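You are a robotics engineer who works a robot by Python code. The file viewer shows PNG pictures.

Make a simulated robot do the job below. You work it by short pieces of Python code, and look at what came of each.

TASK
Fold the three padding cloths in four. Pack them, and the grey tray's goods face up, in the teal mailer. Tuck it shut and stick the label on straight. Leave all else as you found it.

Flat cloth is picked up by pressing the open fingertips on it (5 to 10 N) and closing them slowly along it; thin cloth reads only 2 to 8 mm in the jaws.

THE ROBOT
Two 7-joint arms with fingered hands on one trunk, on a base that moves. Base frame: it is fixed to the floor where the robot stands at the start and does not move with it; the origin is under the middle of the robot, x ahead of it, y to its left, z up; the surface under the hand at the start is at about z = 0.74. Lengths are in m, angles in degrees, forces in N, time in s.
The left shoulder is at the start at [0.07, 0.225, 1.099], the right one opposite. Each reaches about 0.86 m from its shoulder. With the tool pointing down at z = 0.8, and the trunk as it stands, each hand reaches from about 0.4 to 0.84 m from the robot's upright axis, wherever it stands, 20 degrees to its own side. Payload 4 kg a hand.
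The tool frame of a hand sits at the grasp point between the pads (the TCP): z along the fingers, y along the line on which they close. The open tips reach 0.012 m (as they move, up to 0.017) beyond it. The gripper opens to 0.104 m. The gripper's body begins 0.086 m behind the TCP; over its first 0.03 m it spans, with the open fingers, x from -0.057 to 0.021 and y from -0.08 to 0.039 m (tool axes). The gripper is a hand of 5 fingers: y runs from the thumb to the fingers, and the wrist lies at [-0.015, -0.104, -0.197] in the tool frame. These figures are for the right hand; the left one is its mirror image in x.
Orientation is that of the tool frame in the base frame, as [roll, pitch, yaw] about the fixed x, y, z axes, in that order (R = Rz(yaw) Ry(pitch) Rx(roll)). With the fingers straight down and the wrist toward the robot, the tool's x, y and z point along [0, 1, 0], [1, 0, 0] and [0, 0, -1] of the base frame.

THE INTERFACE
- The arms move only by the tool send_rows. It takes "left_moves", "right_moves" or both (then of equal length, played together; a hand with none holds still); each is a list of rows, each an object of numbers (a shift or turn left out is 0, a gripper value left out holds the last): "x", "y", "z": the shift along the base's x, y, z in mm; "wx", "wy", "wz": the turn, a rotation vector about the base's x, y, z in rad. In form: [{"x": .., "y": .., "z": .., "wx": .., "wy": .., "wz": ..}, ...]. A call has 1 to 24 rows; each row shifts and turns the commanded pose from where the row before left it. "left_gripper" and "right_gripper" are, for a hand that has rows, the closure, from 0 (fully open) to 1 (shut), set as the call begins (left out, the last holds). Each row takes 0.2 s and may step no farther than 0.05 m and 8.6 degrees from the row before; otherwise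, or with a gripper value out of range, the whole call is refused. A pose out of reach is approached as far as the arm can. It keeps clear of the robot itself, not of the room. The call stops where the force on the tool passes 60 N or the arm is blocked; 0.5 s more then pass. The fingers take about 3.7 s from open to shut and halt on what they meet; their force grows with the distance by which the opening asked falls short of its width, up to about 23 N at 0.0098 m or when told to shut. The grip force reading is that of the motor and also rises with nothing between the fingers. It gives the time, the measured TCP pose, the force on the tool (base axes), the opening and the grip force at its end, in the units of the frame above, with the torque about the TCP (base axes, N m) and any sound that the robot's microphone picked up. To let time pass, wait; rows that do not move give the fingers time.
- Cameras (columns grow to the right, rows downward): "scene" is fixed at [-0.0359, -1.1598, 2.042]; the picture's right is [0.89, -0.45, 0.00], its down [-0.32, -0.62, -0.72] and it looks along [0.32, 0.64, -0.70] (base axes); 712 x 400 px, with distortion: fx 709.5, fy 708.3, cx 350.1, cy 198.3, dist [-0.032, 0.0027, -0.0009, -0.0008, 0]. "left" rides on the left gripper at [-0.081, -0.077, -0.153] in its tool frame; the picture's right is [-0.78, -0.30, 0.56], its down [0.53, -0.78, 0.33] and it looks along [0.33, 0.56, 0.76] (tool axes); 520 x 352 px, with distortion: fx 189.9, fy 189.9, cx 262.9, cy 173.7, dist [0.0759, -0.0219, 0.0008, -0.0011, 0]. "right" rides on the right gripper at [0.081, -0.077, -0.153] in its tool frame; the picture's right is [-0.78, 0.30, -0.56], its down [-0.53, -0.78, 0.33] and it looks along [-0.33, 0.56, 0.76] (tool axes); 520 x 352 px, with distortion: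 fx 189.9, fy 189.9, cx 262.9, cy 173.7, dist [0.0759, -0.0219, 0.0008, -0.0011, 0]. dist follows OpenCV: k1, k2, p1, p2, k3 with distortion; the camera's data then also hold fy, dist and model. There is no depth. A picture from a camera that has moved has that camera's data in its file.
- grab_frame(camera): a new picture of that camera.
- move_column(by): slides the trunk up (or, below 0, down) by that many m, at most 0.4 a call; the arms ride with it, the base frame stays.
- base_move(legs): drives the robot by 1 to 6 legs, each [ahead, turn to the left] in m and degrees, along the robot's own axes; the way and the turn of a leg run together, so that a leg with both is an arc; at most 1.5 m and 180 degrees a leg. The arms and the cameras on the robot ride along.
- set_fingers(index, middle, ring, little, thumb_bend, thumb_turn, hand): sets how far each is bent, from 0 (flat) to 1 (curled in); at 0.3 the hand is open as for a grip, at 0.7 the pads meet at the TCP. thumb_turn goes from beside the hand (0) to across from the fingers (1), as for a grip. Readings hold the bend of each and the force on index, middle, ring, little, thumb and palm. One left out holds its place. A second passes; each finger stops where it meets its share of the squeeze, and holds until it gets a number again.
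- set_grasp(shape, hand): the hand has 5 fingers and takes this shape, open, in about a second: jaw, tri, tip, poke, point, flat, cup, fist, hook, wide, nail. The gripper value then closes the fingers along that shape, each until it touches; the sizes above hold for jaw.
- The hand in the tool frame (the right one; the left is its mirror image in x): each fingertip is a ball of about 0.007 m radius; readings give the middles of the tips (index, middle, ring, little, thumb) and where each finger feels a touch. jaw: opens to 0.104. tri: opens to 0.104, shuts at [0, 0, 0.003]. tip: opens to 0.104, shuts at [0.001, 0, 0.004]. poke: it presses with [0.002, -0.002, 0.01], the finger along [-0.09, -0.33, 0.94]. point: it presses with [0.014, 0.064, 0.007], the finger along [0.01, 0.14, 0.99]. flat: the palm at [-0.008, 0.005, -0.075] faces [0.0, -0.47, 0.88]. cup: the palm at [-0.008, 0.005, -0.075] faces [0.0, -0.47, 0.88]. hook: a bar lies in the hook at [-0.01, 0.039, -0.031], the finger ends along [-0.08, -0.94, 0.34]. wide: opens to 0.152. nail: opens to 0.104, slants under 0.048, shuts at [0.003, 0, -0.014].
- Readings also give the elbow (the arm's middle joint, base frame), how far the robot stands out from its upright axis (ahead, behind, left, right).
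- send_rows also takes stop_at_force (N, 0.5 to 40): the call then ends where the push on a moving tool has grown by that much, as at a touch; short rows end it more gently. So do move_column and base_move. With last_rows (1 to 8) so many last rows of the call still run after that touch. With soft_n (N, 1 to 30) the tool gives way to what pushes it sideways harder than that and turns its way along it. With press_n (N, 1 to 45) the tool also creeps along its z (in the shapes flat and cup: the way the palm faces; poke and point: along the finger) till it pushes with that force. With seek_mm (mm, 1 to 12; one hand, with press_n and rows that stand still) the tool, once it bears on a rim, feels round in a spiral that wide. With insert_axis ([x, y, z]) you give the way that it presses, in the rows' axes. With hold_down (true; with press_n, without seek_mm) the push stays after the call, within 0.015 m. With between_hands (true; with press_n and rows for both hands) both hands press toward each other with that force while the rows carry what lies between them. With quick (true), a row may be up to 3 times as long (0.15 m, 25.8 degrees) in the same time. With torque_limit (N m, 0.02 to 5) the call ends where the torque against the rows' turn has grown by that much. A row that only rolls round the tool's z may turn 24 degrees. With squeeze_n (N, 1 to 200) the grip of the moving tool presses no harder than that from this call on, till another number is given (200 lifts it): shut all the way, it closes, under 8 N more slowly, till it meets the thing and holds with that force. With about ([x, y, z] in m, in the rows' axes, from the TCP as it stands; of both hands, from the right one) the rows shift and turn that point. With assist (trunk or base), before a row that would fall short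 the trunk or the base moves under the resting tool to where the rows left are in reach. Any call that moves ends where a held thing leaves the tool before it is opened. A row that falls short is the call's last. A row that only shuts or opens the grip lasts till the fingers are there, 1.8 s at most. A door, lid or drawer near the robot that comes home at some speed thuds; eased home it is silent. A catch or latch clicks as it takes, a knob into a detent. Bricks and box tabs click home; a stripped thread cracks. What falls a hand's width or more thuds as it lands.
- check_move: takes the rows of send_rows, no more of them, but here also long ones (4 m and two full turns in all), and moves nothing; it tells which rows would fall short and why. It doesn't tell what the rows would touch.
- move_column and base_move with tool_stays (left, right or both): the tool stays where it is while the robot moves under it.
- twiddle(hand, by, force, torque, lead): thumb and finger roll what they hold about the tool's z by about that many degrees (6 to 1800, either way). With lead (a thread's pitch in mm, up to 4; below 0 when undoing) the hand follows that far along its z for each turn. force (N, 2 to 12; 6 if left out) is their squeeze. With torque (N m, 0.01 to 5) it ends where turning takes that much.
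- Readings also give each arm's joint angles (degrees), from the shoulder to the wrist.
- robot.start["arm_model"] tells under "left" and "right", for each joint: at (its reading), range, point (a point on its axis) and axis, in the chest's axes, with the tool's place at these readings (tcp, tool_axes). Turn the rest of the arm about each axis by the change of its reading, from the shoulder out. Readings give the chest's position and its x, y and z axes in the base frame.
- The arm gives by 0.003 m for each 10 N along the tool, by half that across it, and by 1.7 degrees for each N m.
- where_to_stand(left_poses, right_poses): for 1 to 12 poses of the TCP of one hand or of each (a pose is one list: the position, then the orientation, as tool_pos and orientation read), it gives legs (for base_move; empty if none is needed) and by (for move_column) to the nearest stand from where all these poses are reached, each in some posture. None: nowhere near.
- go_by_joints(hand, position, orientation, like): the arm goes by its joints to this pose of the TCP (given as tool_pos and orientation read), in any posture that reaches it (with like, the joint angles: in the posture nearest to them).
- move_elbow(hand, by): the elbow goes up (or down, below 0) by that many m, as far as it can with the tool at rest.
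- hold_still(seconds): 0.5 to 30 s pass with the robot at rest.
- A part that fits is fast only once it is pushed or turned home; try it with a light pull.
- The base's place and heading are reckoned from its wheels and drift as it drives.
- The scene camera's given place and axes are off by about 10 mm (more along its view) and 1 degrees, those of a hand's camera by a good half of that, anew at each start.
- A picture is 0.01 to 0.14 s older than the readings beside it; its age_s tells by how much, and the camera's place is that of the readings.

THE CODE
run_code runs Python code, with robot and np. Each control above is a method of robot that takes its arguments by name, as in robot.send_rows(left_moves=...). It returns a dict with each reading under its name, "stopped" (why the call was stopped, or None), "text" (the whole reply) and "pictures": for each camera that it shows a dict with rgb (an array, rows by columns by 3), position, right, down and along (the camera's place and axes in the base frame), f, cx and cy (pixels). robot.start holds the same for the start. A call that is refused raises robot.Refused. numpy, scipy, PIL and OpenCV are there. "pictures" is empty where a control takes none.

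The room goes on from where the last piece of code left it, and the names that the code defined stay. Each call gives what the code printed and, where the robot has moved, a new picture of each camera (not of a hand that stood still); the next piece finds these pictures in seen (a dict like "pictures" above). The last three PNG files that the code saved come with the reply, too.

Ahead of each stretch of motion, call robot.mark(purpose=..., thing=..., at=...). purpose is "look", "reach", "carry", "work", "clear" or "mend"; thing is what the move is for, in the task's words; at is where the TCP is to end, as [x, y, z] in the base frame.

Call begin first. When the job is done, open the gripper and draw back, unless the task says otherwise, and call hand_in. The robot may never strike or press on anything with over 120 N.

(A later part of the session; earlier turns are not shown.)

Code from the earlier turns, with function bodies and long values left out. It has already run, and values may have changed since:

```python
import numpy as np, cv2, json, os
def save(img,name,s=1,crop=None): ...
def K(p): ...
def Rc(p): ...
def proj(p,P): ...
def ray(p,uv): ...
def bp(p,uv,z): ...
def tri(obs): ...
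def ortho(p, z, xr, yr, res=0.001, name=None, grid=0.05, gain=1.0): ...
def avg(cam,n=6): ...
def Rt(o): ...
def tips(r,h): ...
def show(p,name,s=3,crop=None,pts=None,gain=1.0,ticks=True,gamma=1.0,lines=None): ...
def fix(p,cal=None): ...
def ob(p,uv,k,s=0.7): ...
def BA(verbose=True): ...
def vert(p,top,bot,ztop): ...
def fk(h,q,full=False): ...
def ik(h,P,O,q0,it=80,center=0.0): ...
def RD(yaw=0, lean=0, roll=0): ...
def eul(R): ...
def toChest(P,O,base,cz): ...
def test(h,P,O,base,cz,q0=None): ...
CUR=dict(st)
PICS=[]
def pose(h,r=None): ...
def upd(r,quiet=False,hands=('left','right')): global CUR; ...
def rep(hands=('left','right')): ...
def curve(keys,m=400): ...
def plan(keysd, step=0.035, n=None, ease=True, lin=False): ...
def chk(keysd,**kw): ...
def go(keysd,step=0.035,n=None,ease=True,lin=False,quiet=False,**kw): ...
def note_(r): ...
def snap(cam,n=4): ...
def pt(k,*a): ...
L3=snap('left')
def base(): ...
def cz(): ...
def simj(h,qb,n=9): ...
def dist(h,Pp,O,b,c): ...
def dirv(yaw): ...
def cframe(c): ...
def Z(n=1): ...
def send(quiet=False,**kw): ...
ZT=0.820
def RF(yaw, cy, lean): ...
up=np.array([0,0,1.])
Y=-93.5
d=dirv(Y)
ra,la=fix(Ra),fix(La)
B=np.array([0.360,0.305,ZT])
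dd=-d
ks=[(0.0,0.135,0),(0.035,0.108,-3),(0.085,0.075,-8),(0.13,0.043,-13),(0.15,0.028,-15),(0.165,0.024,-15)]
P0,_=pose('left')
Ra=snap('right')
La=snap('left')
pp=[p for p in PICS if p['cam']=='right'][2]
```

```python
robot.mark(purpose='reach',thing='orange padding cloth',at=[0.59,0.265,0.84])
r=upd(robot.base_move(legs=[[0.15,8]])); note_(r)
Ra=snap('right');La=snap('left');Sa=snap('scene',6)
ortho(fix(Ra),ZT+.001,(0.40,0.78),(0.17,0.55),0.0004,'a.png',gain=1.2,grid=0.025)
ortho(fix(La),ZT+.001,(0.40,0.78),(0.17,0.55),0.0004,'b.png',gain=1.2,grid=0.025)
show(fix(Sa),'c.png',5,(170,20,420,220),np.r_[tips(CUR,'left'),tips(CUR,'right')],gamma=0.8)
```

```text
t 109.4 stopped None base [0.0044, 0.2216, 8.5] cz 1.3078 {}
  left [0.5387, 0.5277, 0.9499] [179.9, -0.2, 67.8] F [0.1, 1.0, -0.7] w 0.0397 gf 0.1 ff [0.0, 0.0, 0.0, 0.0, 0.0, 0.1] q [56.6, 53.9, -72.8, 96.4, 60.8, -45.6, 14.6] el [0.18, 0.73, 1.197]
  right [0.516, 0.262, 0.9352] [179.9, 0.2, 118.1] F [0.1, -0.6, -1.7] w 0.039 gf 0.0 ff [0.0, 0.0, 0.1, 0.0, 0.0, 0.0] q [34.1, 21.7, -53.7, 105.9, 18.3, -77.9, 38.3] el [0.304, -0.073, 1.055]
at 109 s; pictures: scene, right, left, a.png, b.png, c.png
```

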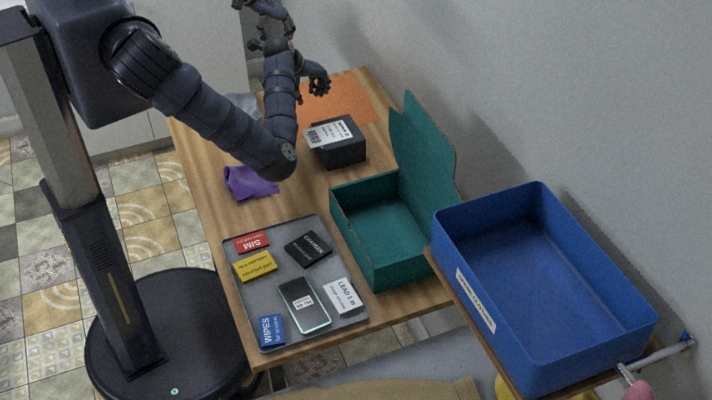

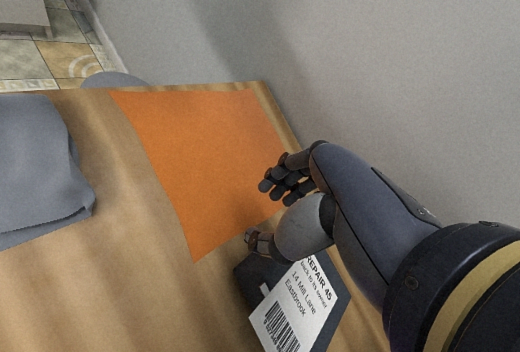

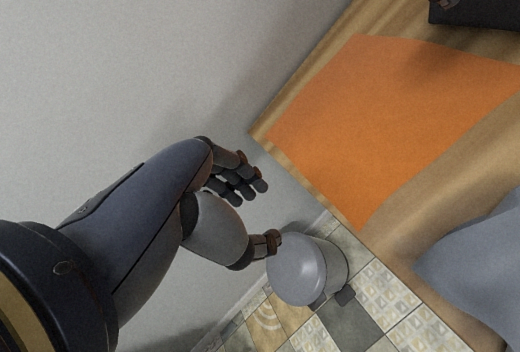

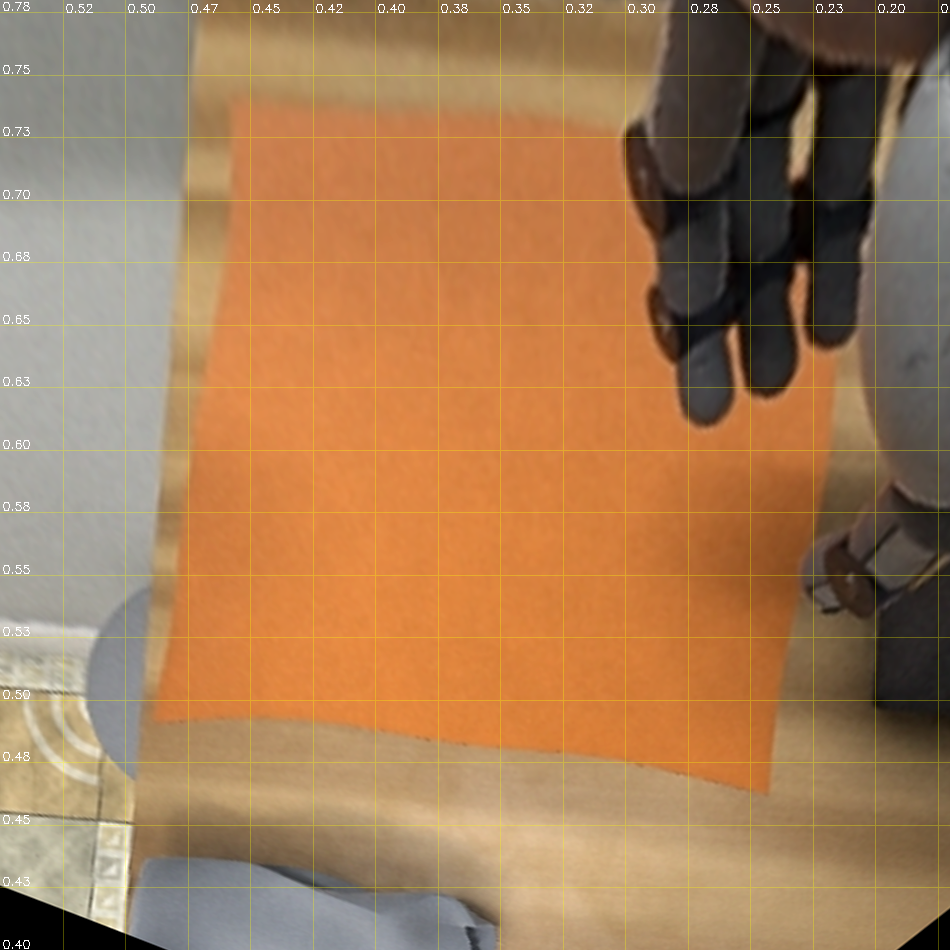

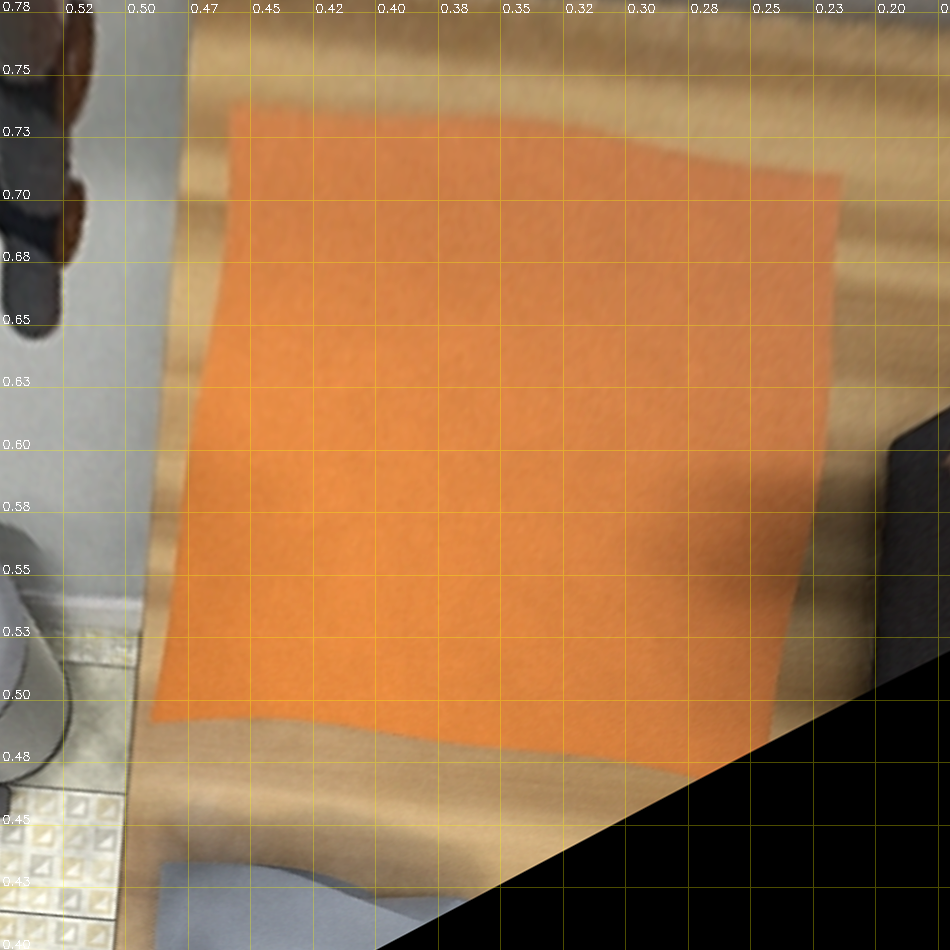

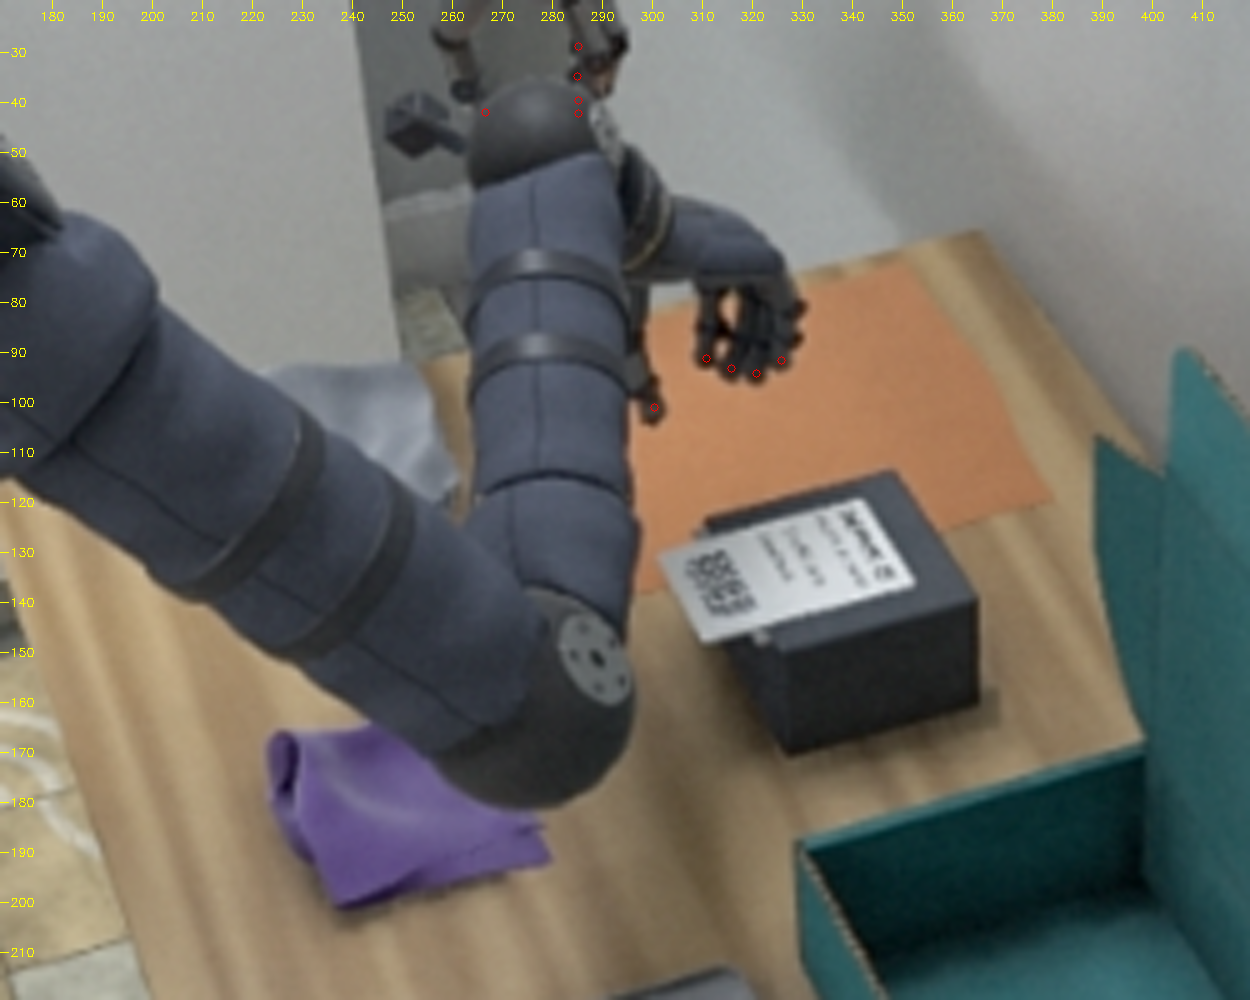

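```python
PL=np.array([0.614,0.440,ZT]);PR=np.array([0.592,0.264,ZT]);cy=-7;yl,yr=cy-18,cy+18;u2=dirv(cy);v2=dirv(cy+90)
K3={'left':[(PL+[-0.01,0.02,0.075],RD(yl)),(PL+up*0.015,RD(yl))],'right':[(PR+[-0.012,0.004,0.08],RD(yr+4)),(PR+up*0.015,RD(yr))]}
chk(K3)
robot.mark(purpose='reach',thing='orange padding cloth',at=[*PR[:2],0.832])
r=go(K3,step=0.028,left_gripper=0.64,right_gripper=0.64)
if not r['stopped'] and abs(pose('right')[0][2]-0.835)<0.004:
    robot.mark(purpose='work',thing='orange padding cloth',at=[0.477,0.28,0.84])
    send(True,left_moves=Z(3),right_moves=Z(3),press_n=7)
    send(left_moves=Z(8),right_moves=Z(8),press_n=7,left_gripper=1.0,right_gripper=1.0)
    PL=PL-v2*0.003;PR=PR+v2*0.003
    ks=[(0,0.04),(0.008,0.10),(0.028,0.146)]
    go({'left':[(PL+u2*a+up*b,RD(yl)) for a,b in ks],'right':[(PR+u2*a+up*b,RD(yr)) for a,b in ks]},step=0.022)
Ra=snap('right');La=snap('left')
show(Ra,'a.png',4,(0,0,340,320),gamma=0.7,ticks=False);show(La,'b.png',4,(180,0,520,320),gamma=0.7,ticks=False)
```

```text
7 rows: every row is in reach
left fingertips at the last pose, as now bent (base frame): [[0.636, 0.424, 0.832], [0.643, 0.439, 0.831], [0.65, 0.453, 0.835], [0.658, 0.466, 0.847], [0.59, 0.451, 0.833]]
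right fingertips at the last pose, as now bent (base frame): [[0.617, 0.275, 0.831], [0.62, 0.258, 0.831], [0.623, 0.243, 0.835], [0.629, 0.227, 0.847], [0.567, 0.259, 0.832]]
t 111.4 stopped None base [0.0044, 0.2216, 8.5] cz 1.3078 {}
  left [0.6146, 0.4397, 0.8349] [179.9, 0.2, 64.9] F [1.5, 1.4, -0.3] w 0.0397 gf 0.0 ff [0.0, 0.0, 0.0, 0.1, 0.0, 0.1] q [52.8, 28.2, -75.2, 65.2, 58.3, -36.2, 5.8] el [0.26, 0.624, 1.131]
  right [0.5924, 0.2641, 0.8346] [-179.8, -0.1, 101.2] F [0.0, 0.8, -0.3] w 0.039 gf 0.0 ff [0.1, 0.0, 0.0, 0.0, 0.1, 0.0] q [33.5, 11.3, -52.2, 77.1, 5.9, -64.9, 48.2] el [0.301, -0.015, 1.042]
  >> left joints allow a turn about the tool's z of: [50.0, -120.0] | right joints allow a turn about the tool's z of: [60.0, -100.0]
t 115.5 stopped None base [0.0044, 0.2216, 8.5] cz 1.3078 {}
  left [0.614, 0.4368, 0.832] [179.3, 0.3, 64.8] F [-0.1, -3.3, 6.6] w 0.0038 gf 22.9 ff [0.0, 0.0, 0.0, 0.0, 0.0, 0.1] q [52.3, 27.7, -75.0, 64.4, 58.5, -35.1, 5.1] el [0.259, 0.621, 1.128]
  right [0.5925, 0.2656, 0.8322] [179.5, -0.4, 101.3] F [0.5, 2.0, 8.1] w 0.0061 gf 23.4 ff [0.0, 0.1, 0.1, 0.0, 0.1, 0.0] q [33.3, 11.0, -52.2, 76.3, 5.3, -63.5, 48.5] el [0.3, -0.013, 1.041]
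  >> left_mean force: [1.15, -0.73, 7.92] | right_mean force: [0.22, 1.1, 7.9] | left joints allow a turn about the tool's z of: [50.0, -110.0] | right joints allow a turn about the tool's z of: [60.0, -100.0]
t 117.9 stopped stopped in row 8 (right hand): the held thing left the tool; the commanded pose is now the measured one base [0.0044, 0.2216, 8.5] cz 1.3086 {}
  left [0.6419, 0.4371, 0.9616] [-179.2, -0.2, 65.3] F [-1.0, 0.7, -0.1] w 0.0035 gf 22.9 ff [0.0, 0.1, 0.0, 0.0, 0.0, 0.0] q [62.8, 30.1, -70.6, 73.4, 61.1, -51.9, 8.5] el [0.281, 0.638, 1.18]
  right [0.6197, 0.2618, 0.9602] [-179.7, 0.5, 100.8] F [1.7, 0.1, -1.8] w 0.0 gf 23.0 ff [0.0, 0.0, 0.0, 0.1, 0.0, 0.1] q [42.8, 11.7, -47.2, 86.2, 13.3, -81.2, 42.9] el [0.342, -0.012, 1.079]
  >> left joints allow a turn about the tool's z of: [60.0, -120.0] | right joints allow a turn about the tool's z of: [80.0, -110.0] | stopped in row 8 (right hand): the held thing left the tool; the commanded pose is now the measured one
at 119 s; pictures: scene, right, left, a.png, b.png
```

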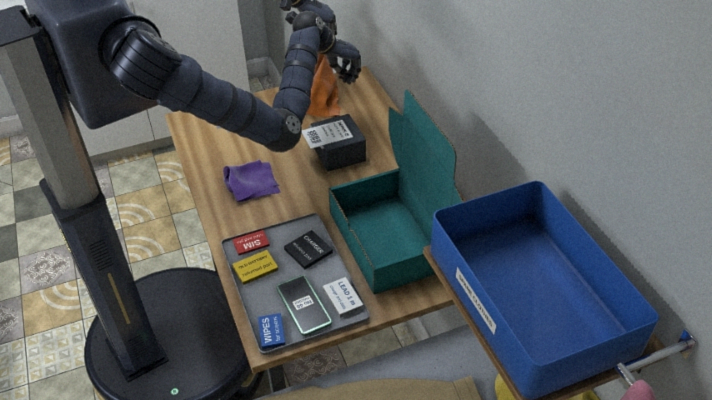

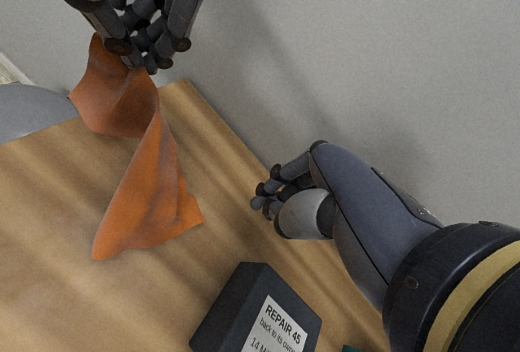

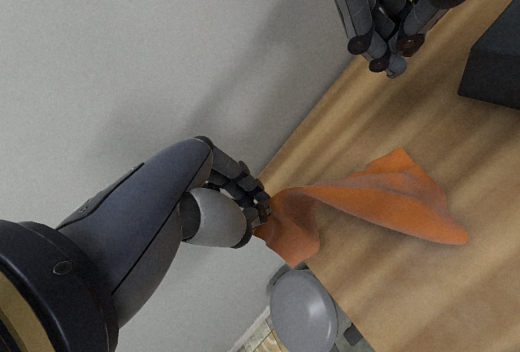

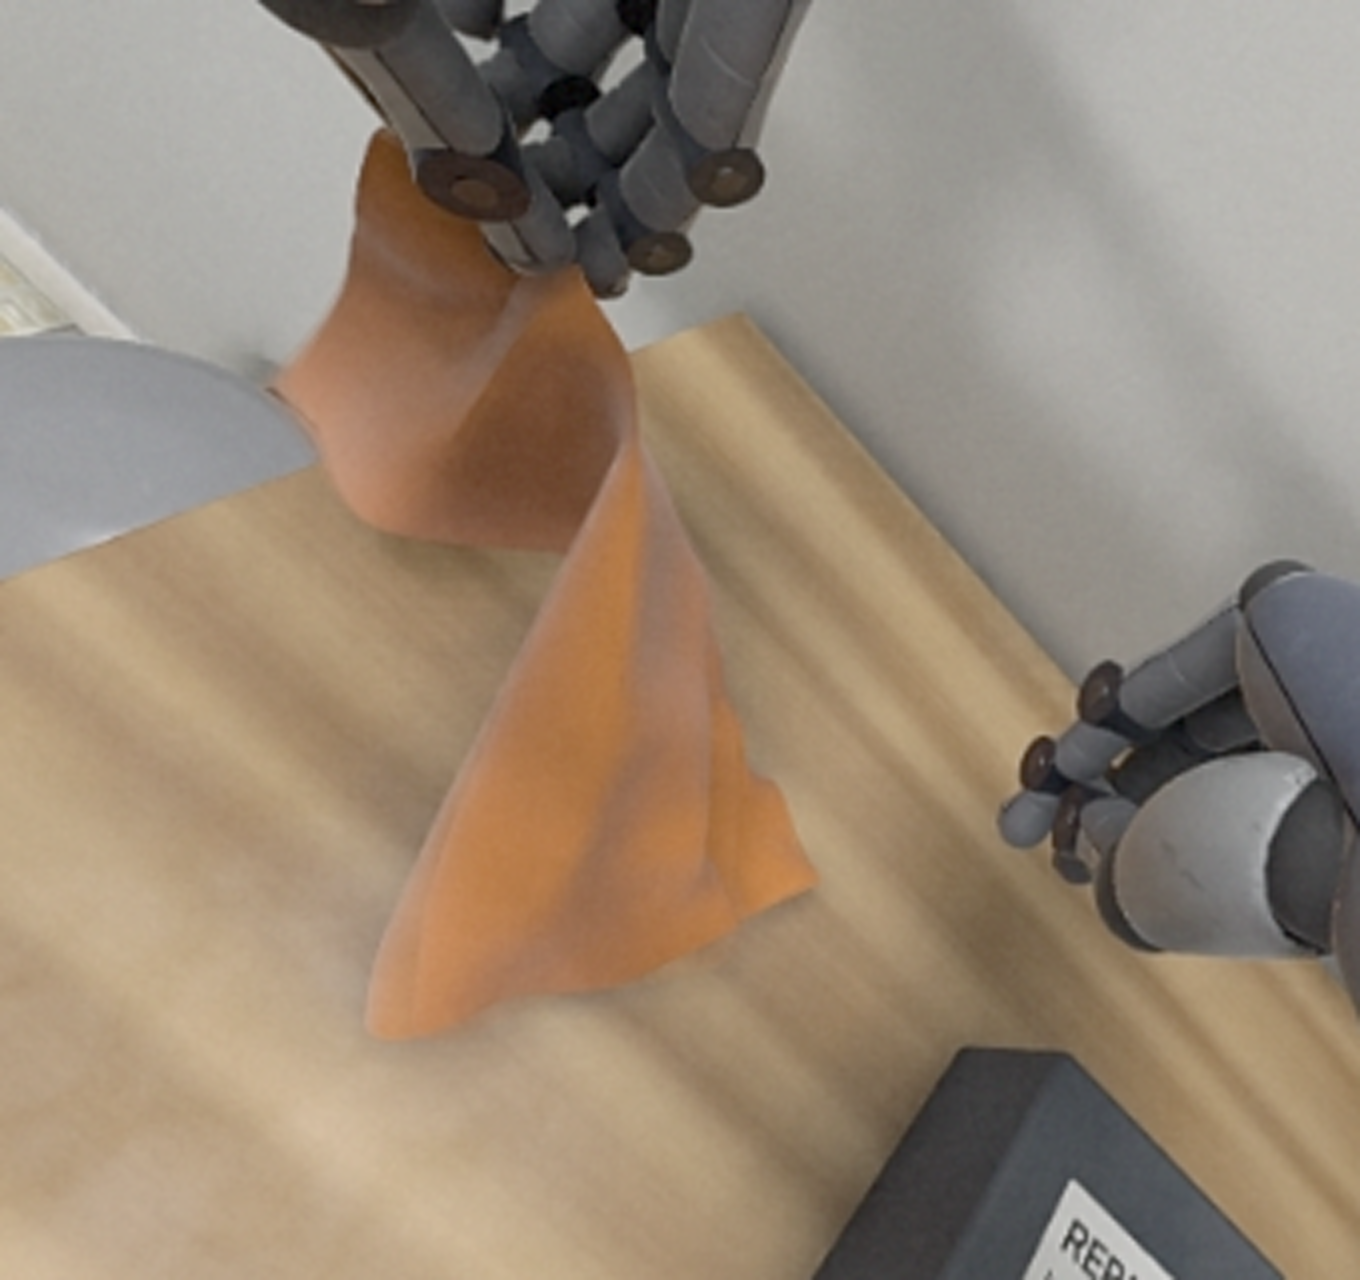

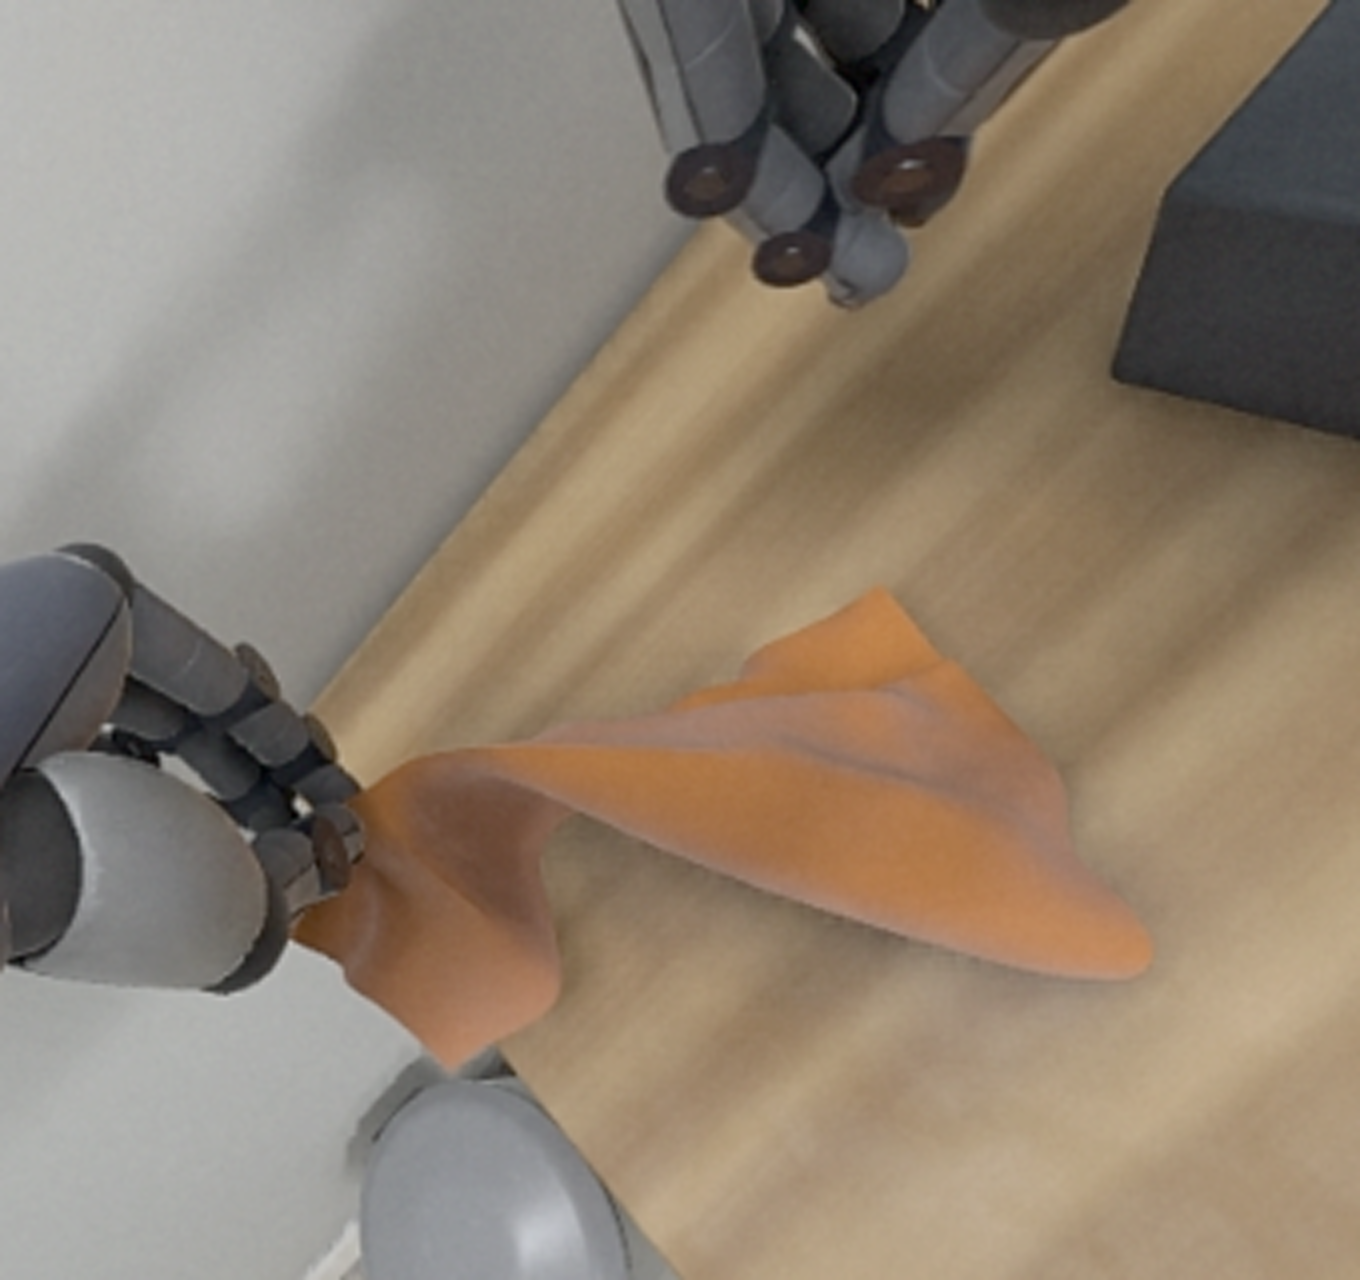

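```python
ra,la=fix(Ra),fix(La)
for n,a,b in [('near lobe',(97,259),(467,238)),('far corner',(204,220),(401,147)),('mid',(184,230),(417,164.5)),('bump',(195,195),(367,166)),('left near corner',(68,96.5),(293,268))]:
    X,e=tri([(ra,a),(la,b)]); print(n,X.round(4),e)
Sa=snap('scene',8);Ra=snap('right',10);La=snap('left',10)
show(Ra,'a.png',7,(60,90,220,275),gamma=0.8,gain=1.2);show(La,'b.png',6,(245,130,480,280),gamma=0.8,gain=1.2);show(Sa,'c.png',10,(280,20,380,135),gamma=0.8)
print(CUR['left_fingertips'],CUR['right_fingertips'])
```

```text
near lobe [0.5173 0.343  0.8271] [0.0003, 0.0003]
far corner [0.6162 0.2789 0.8245] [0.001, 0.001]
mid [0.5899 0.2918 0.822 ] [0.0007, 0.0007]
bump [0.6451 0.3127 0.7975] [0.0026, 0.0026]
left near corner [0.6248 0.4947 0.8436] [0.0013, 0.0013]
[[-0.0037, 0.0124, 0.0048], [0.0101, 0.0039, 0.0016], [0.0275, 0.0031, 0.0003], [0.0425, 0.0059, -0.012], [-0.0009, 0.0006, -0.0017]] [[0.0067, 0.0012, 0.0021], [-0.011, -0.0003, 0.0018], [-0.0264, 0.0007, 0.0006], [-0.0426, 0.003, -0.0119], [-0.0011, 0.0117, -0.0049]]
at 119 s; pictures: a.png, b.png, c.png
```

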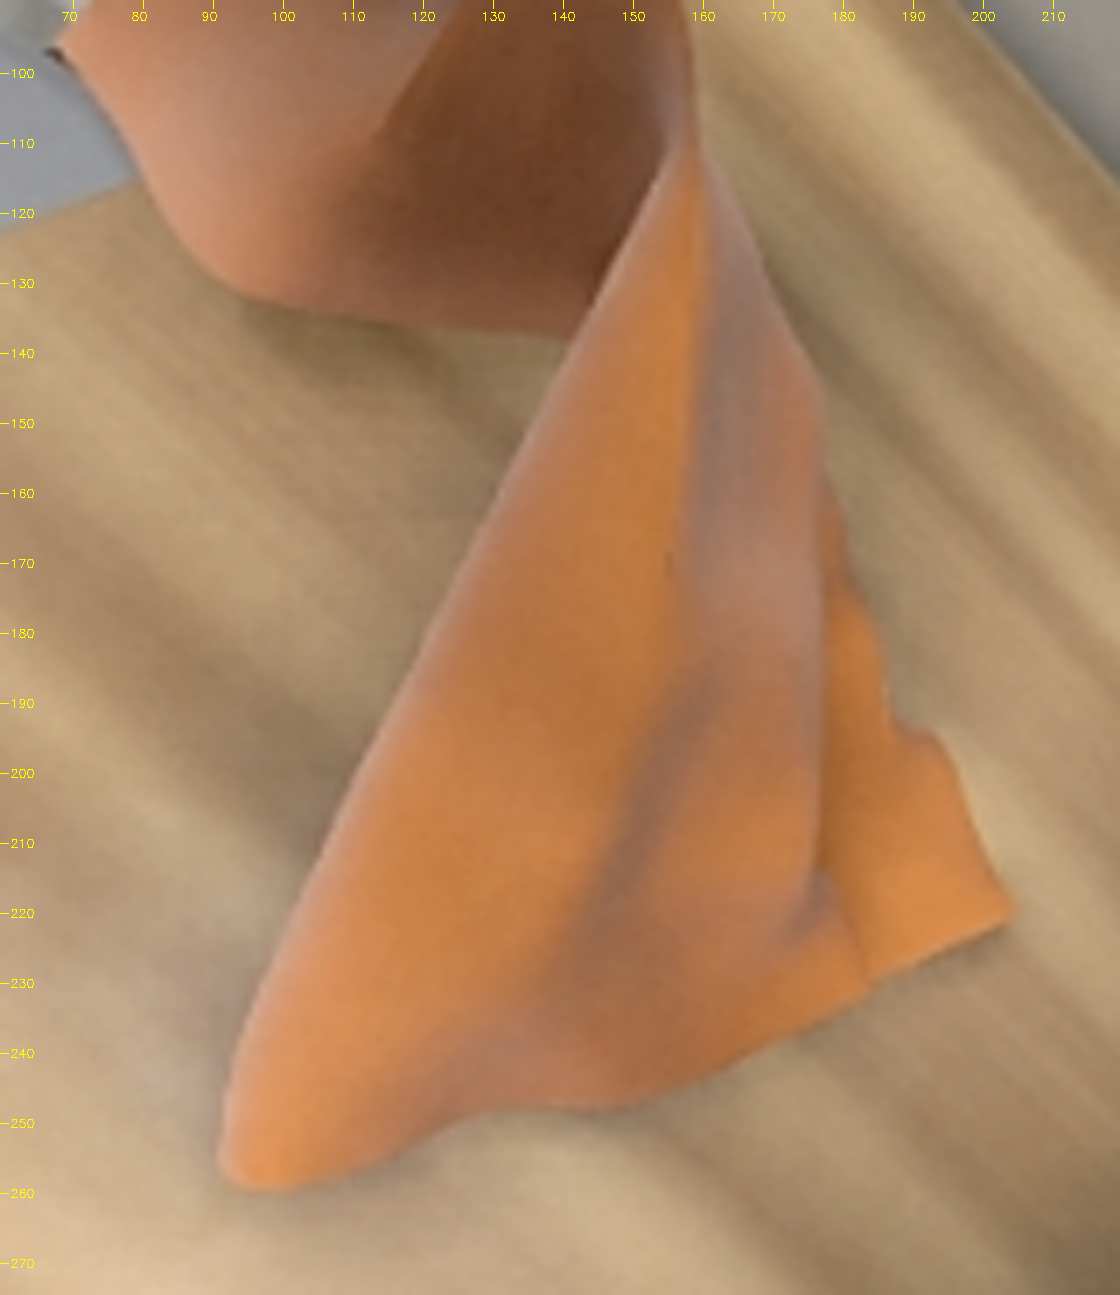

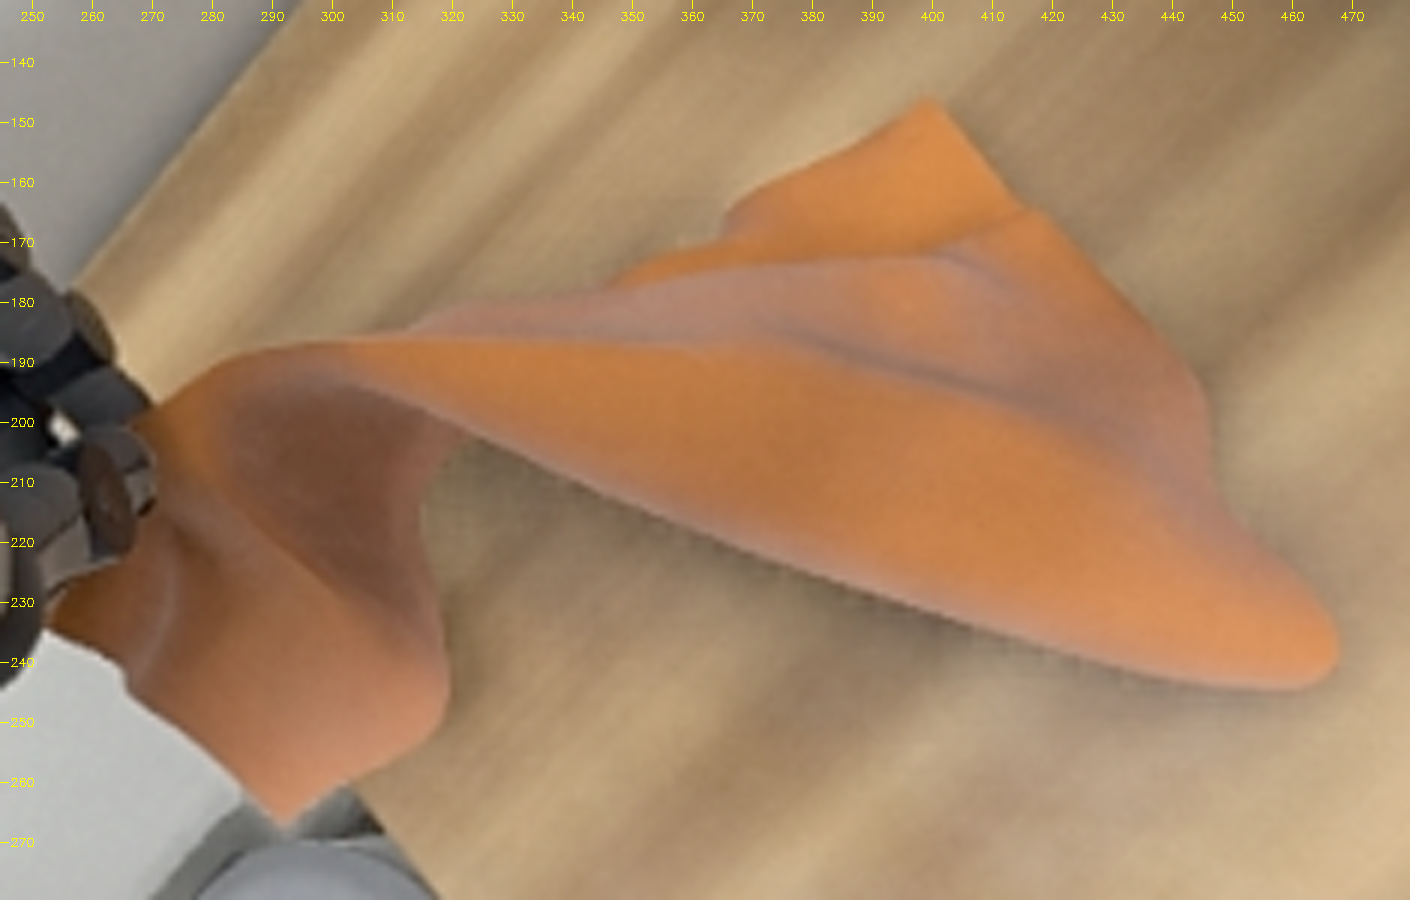

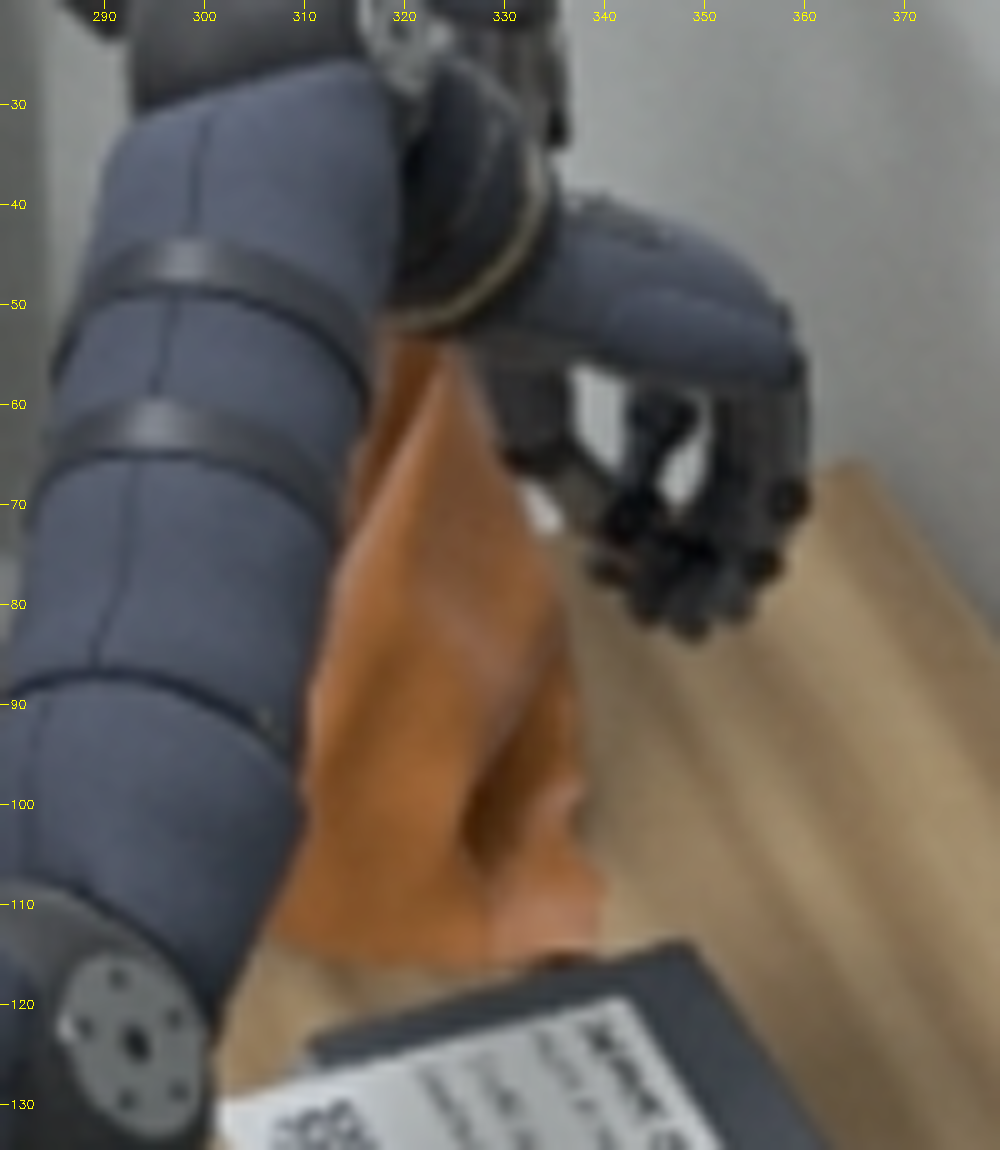

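```python
K4={'left':[((0.648,0.442,0.95),RD(-40)),((0.658,0.445,0.925),RD(-55))],'right':[((0.575,0.29,0.935),RD(-5)),((0.541,0.345,0.875),RD(-28))]}
chk(K4)
robot.mark(purpose='mend',thing='orange padding cloth',at=[0.541,0.35,0.833])
go(K4,step=0.022,right_gripper=0.6)
Ra=snap('right',6);La=snap('left',6)
show(Ra,'a.png',4,(20,0,340,320),gamma=0.7);show(La,'b.png',4,(200,0,520,320),gamma=0.7)
```

```text
7 rows: every row is in reach
left fingertips at the last pose, as now bent (base frame): [[0.663, 0.433, 0.921], [0.67, 0.448, 0.923], [0.682, 0.458, 0.925], [0.696, 0.464, 0.937], [0.658, 0.443, 0.926]]
right fingertips at the last pose, as now bent (base frame): [[0.547, 0.351, 0.873], [0.537, 0.335, 0.873], [0.531, 0.32, 0.875], [0.526, 0.304, 0.887], [0.549, 0.339, 0.879]]
t 121.6 stopped None base [0.0044, 0.2216, 8.5] cz 1.3089 {}
  left [0.658, 0.4449, 0.9253] [-180.0, 0.0, 34.9] F [1.2, -0.1, -0.2] w 0.0035 gf 23.5 ff [0.0, 0.0, 0.0, 0.0, 0.0, 0.0] q [62.7, 20.3, -64.0, 45.4, 89.9, -57.1, -52.7] el [0.307, 0.589, 1.172]
  right [0.5415, 0.3452, 0.8751] [179.9, 0.0, 62.0] F [0.2, 1.0, 0.1] w 0.041 gf 0.2 ff [0.1, 0.1, 0.1, 0.0, 0.1, 0.0] q [41.9, -6.9, -64.0, 66.9, -3.0, -96.4, 93.5] el [0.318, 0.096, 1.072]
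  >> left joints allow a turn about the tool's z of: [20.0, -140.0] | right joints allow a turn about the tool's z of: [10.0, -160.0]
at 122 s; pictures: scene, right, left, a.png, b.png
```

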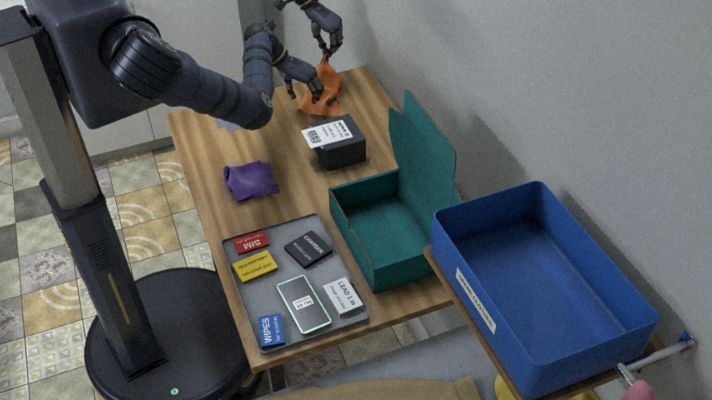

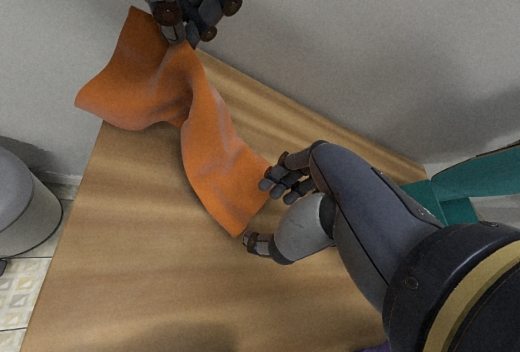

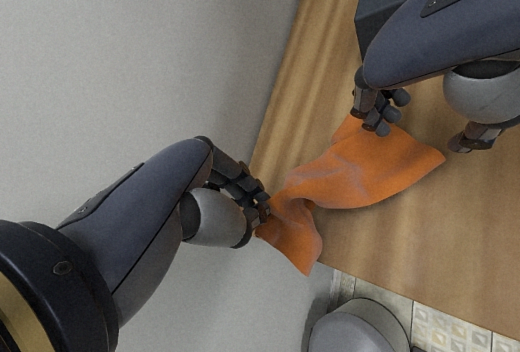

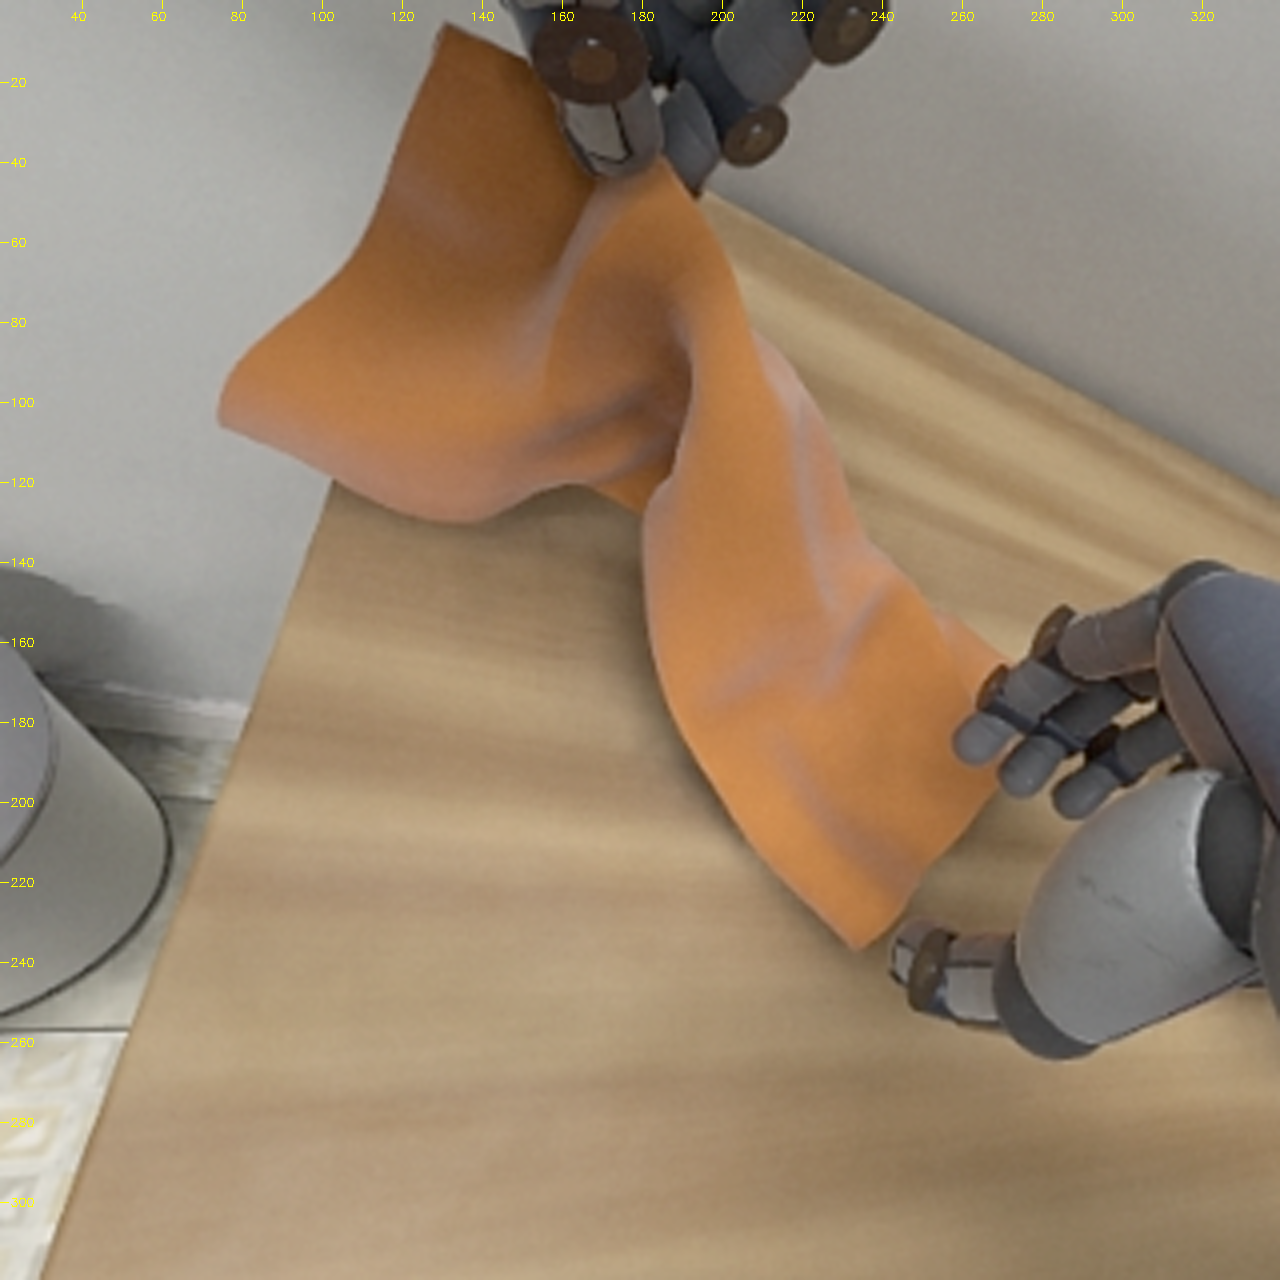

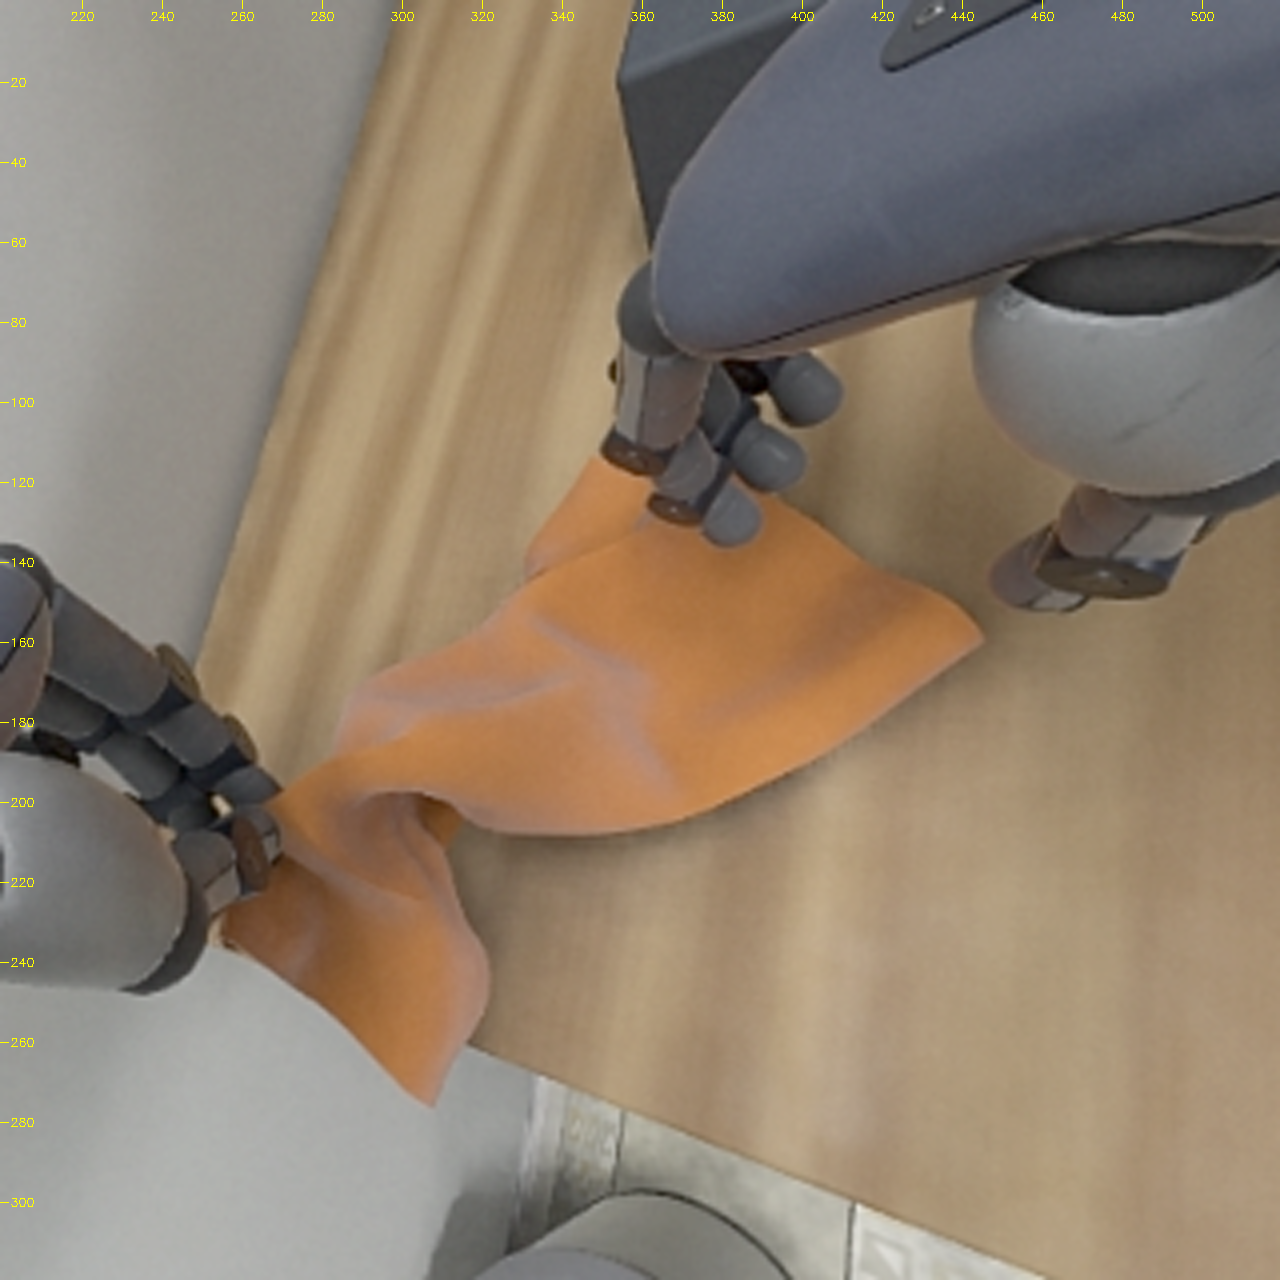

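```python
ra,la=fix(Ra),fix(La)
print(tri([(ra,(234,236.5)),(la,(445,159.3))]))
ortho(la,ZT+.008,(0.48,0.72),(0.24,0.52),0.0003,'a.png',gain=1.3,grid=0.02)
ortho(ra,ZT+.008,(0.48,0.72),(0.24,0.52),0.0003,'b.png',gain=1.3,grid=0.02)
print(tips(CUR,'right').round(4))
```

```text
(array([0.51978639, 0.35548084, 0.82892848]), [0.0002, 0.0002])
[[0.5696 0.3373 0.8712]
 [0.5614 0.3225 0.8708]
 [0.5545 0.3079 0.8752]
 [0.5481 0.294  0.8878]
 [0.5162 0.3592 0.8725]]
at 122 s; pictures: a.png, b.png
```

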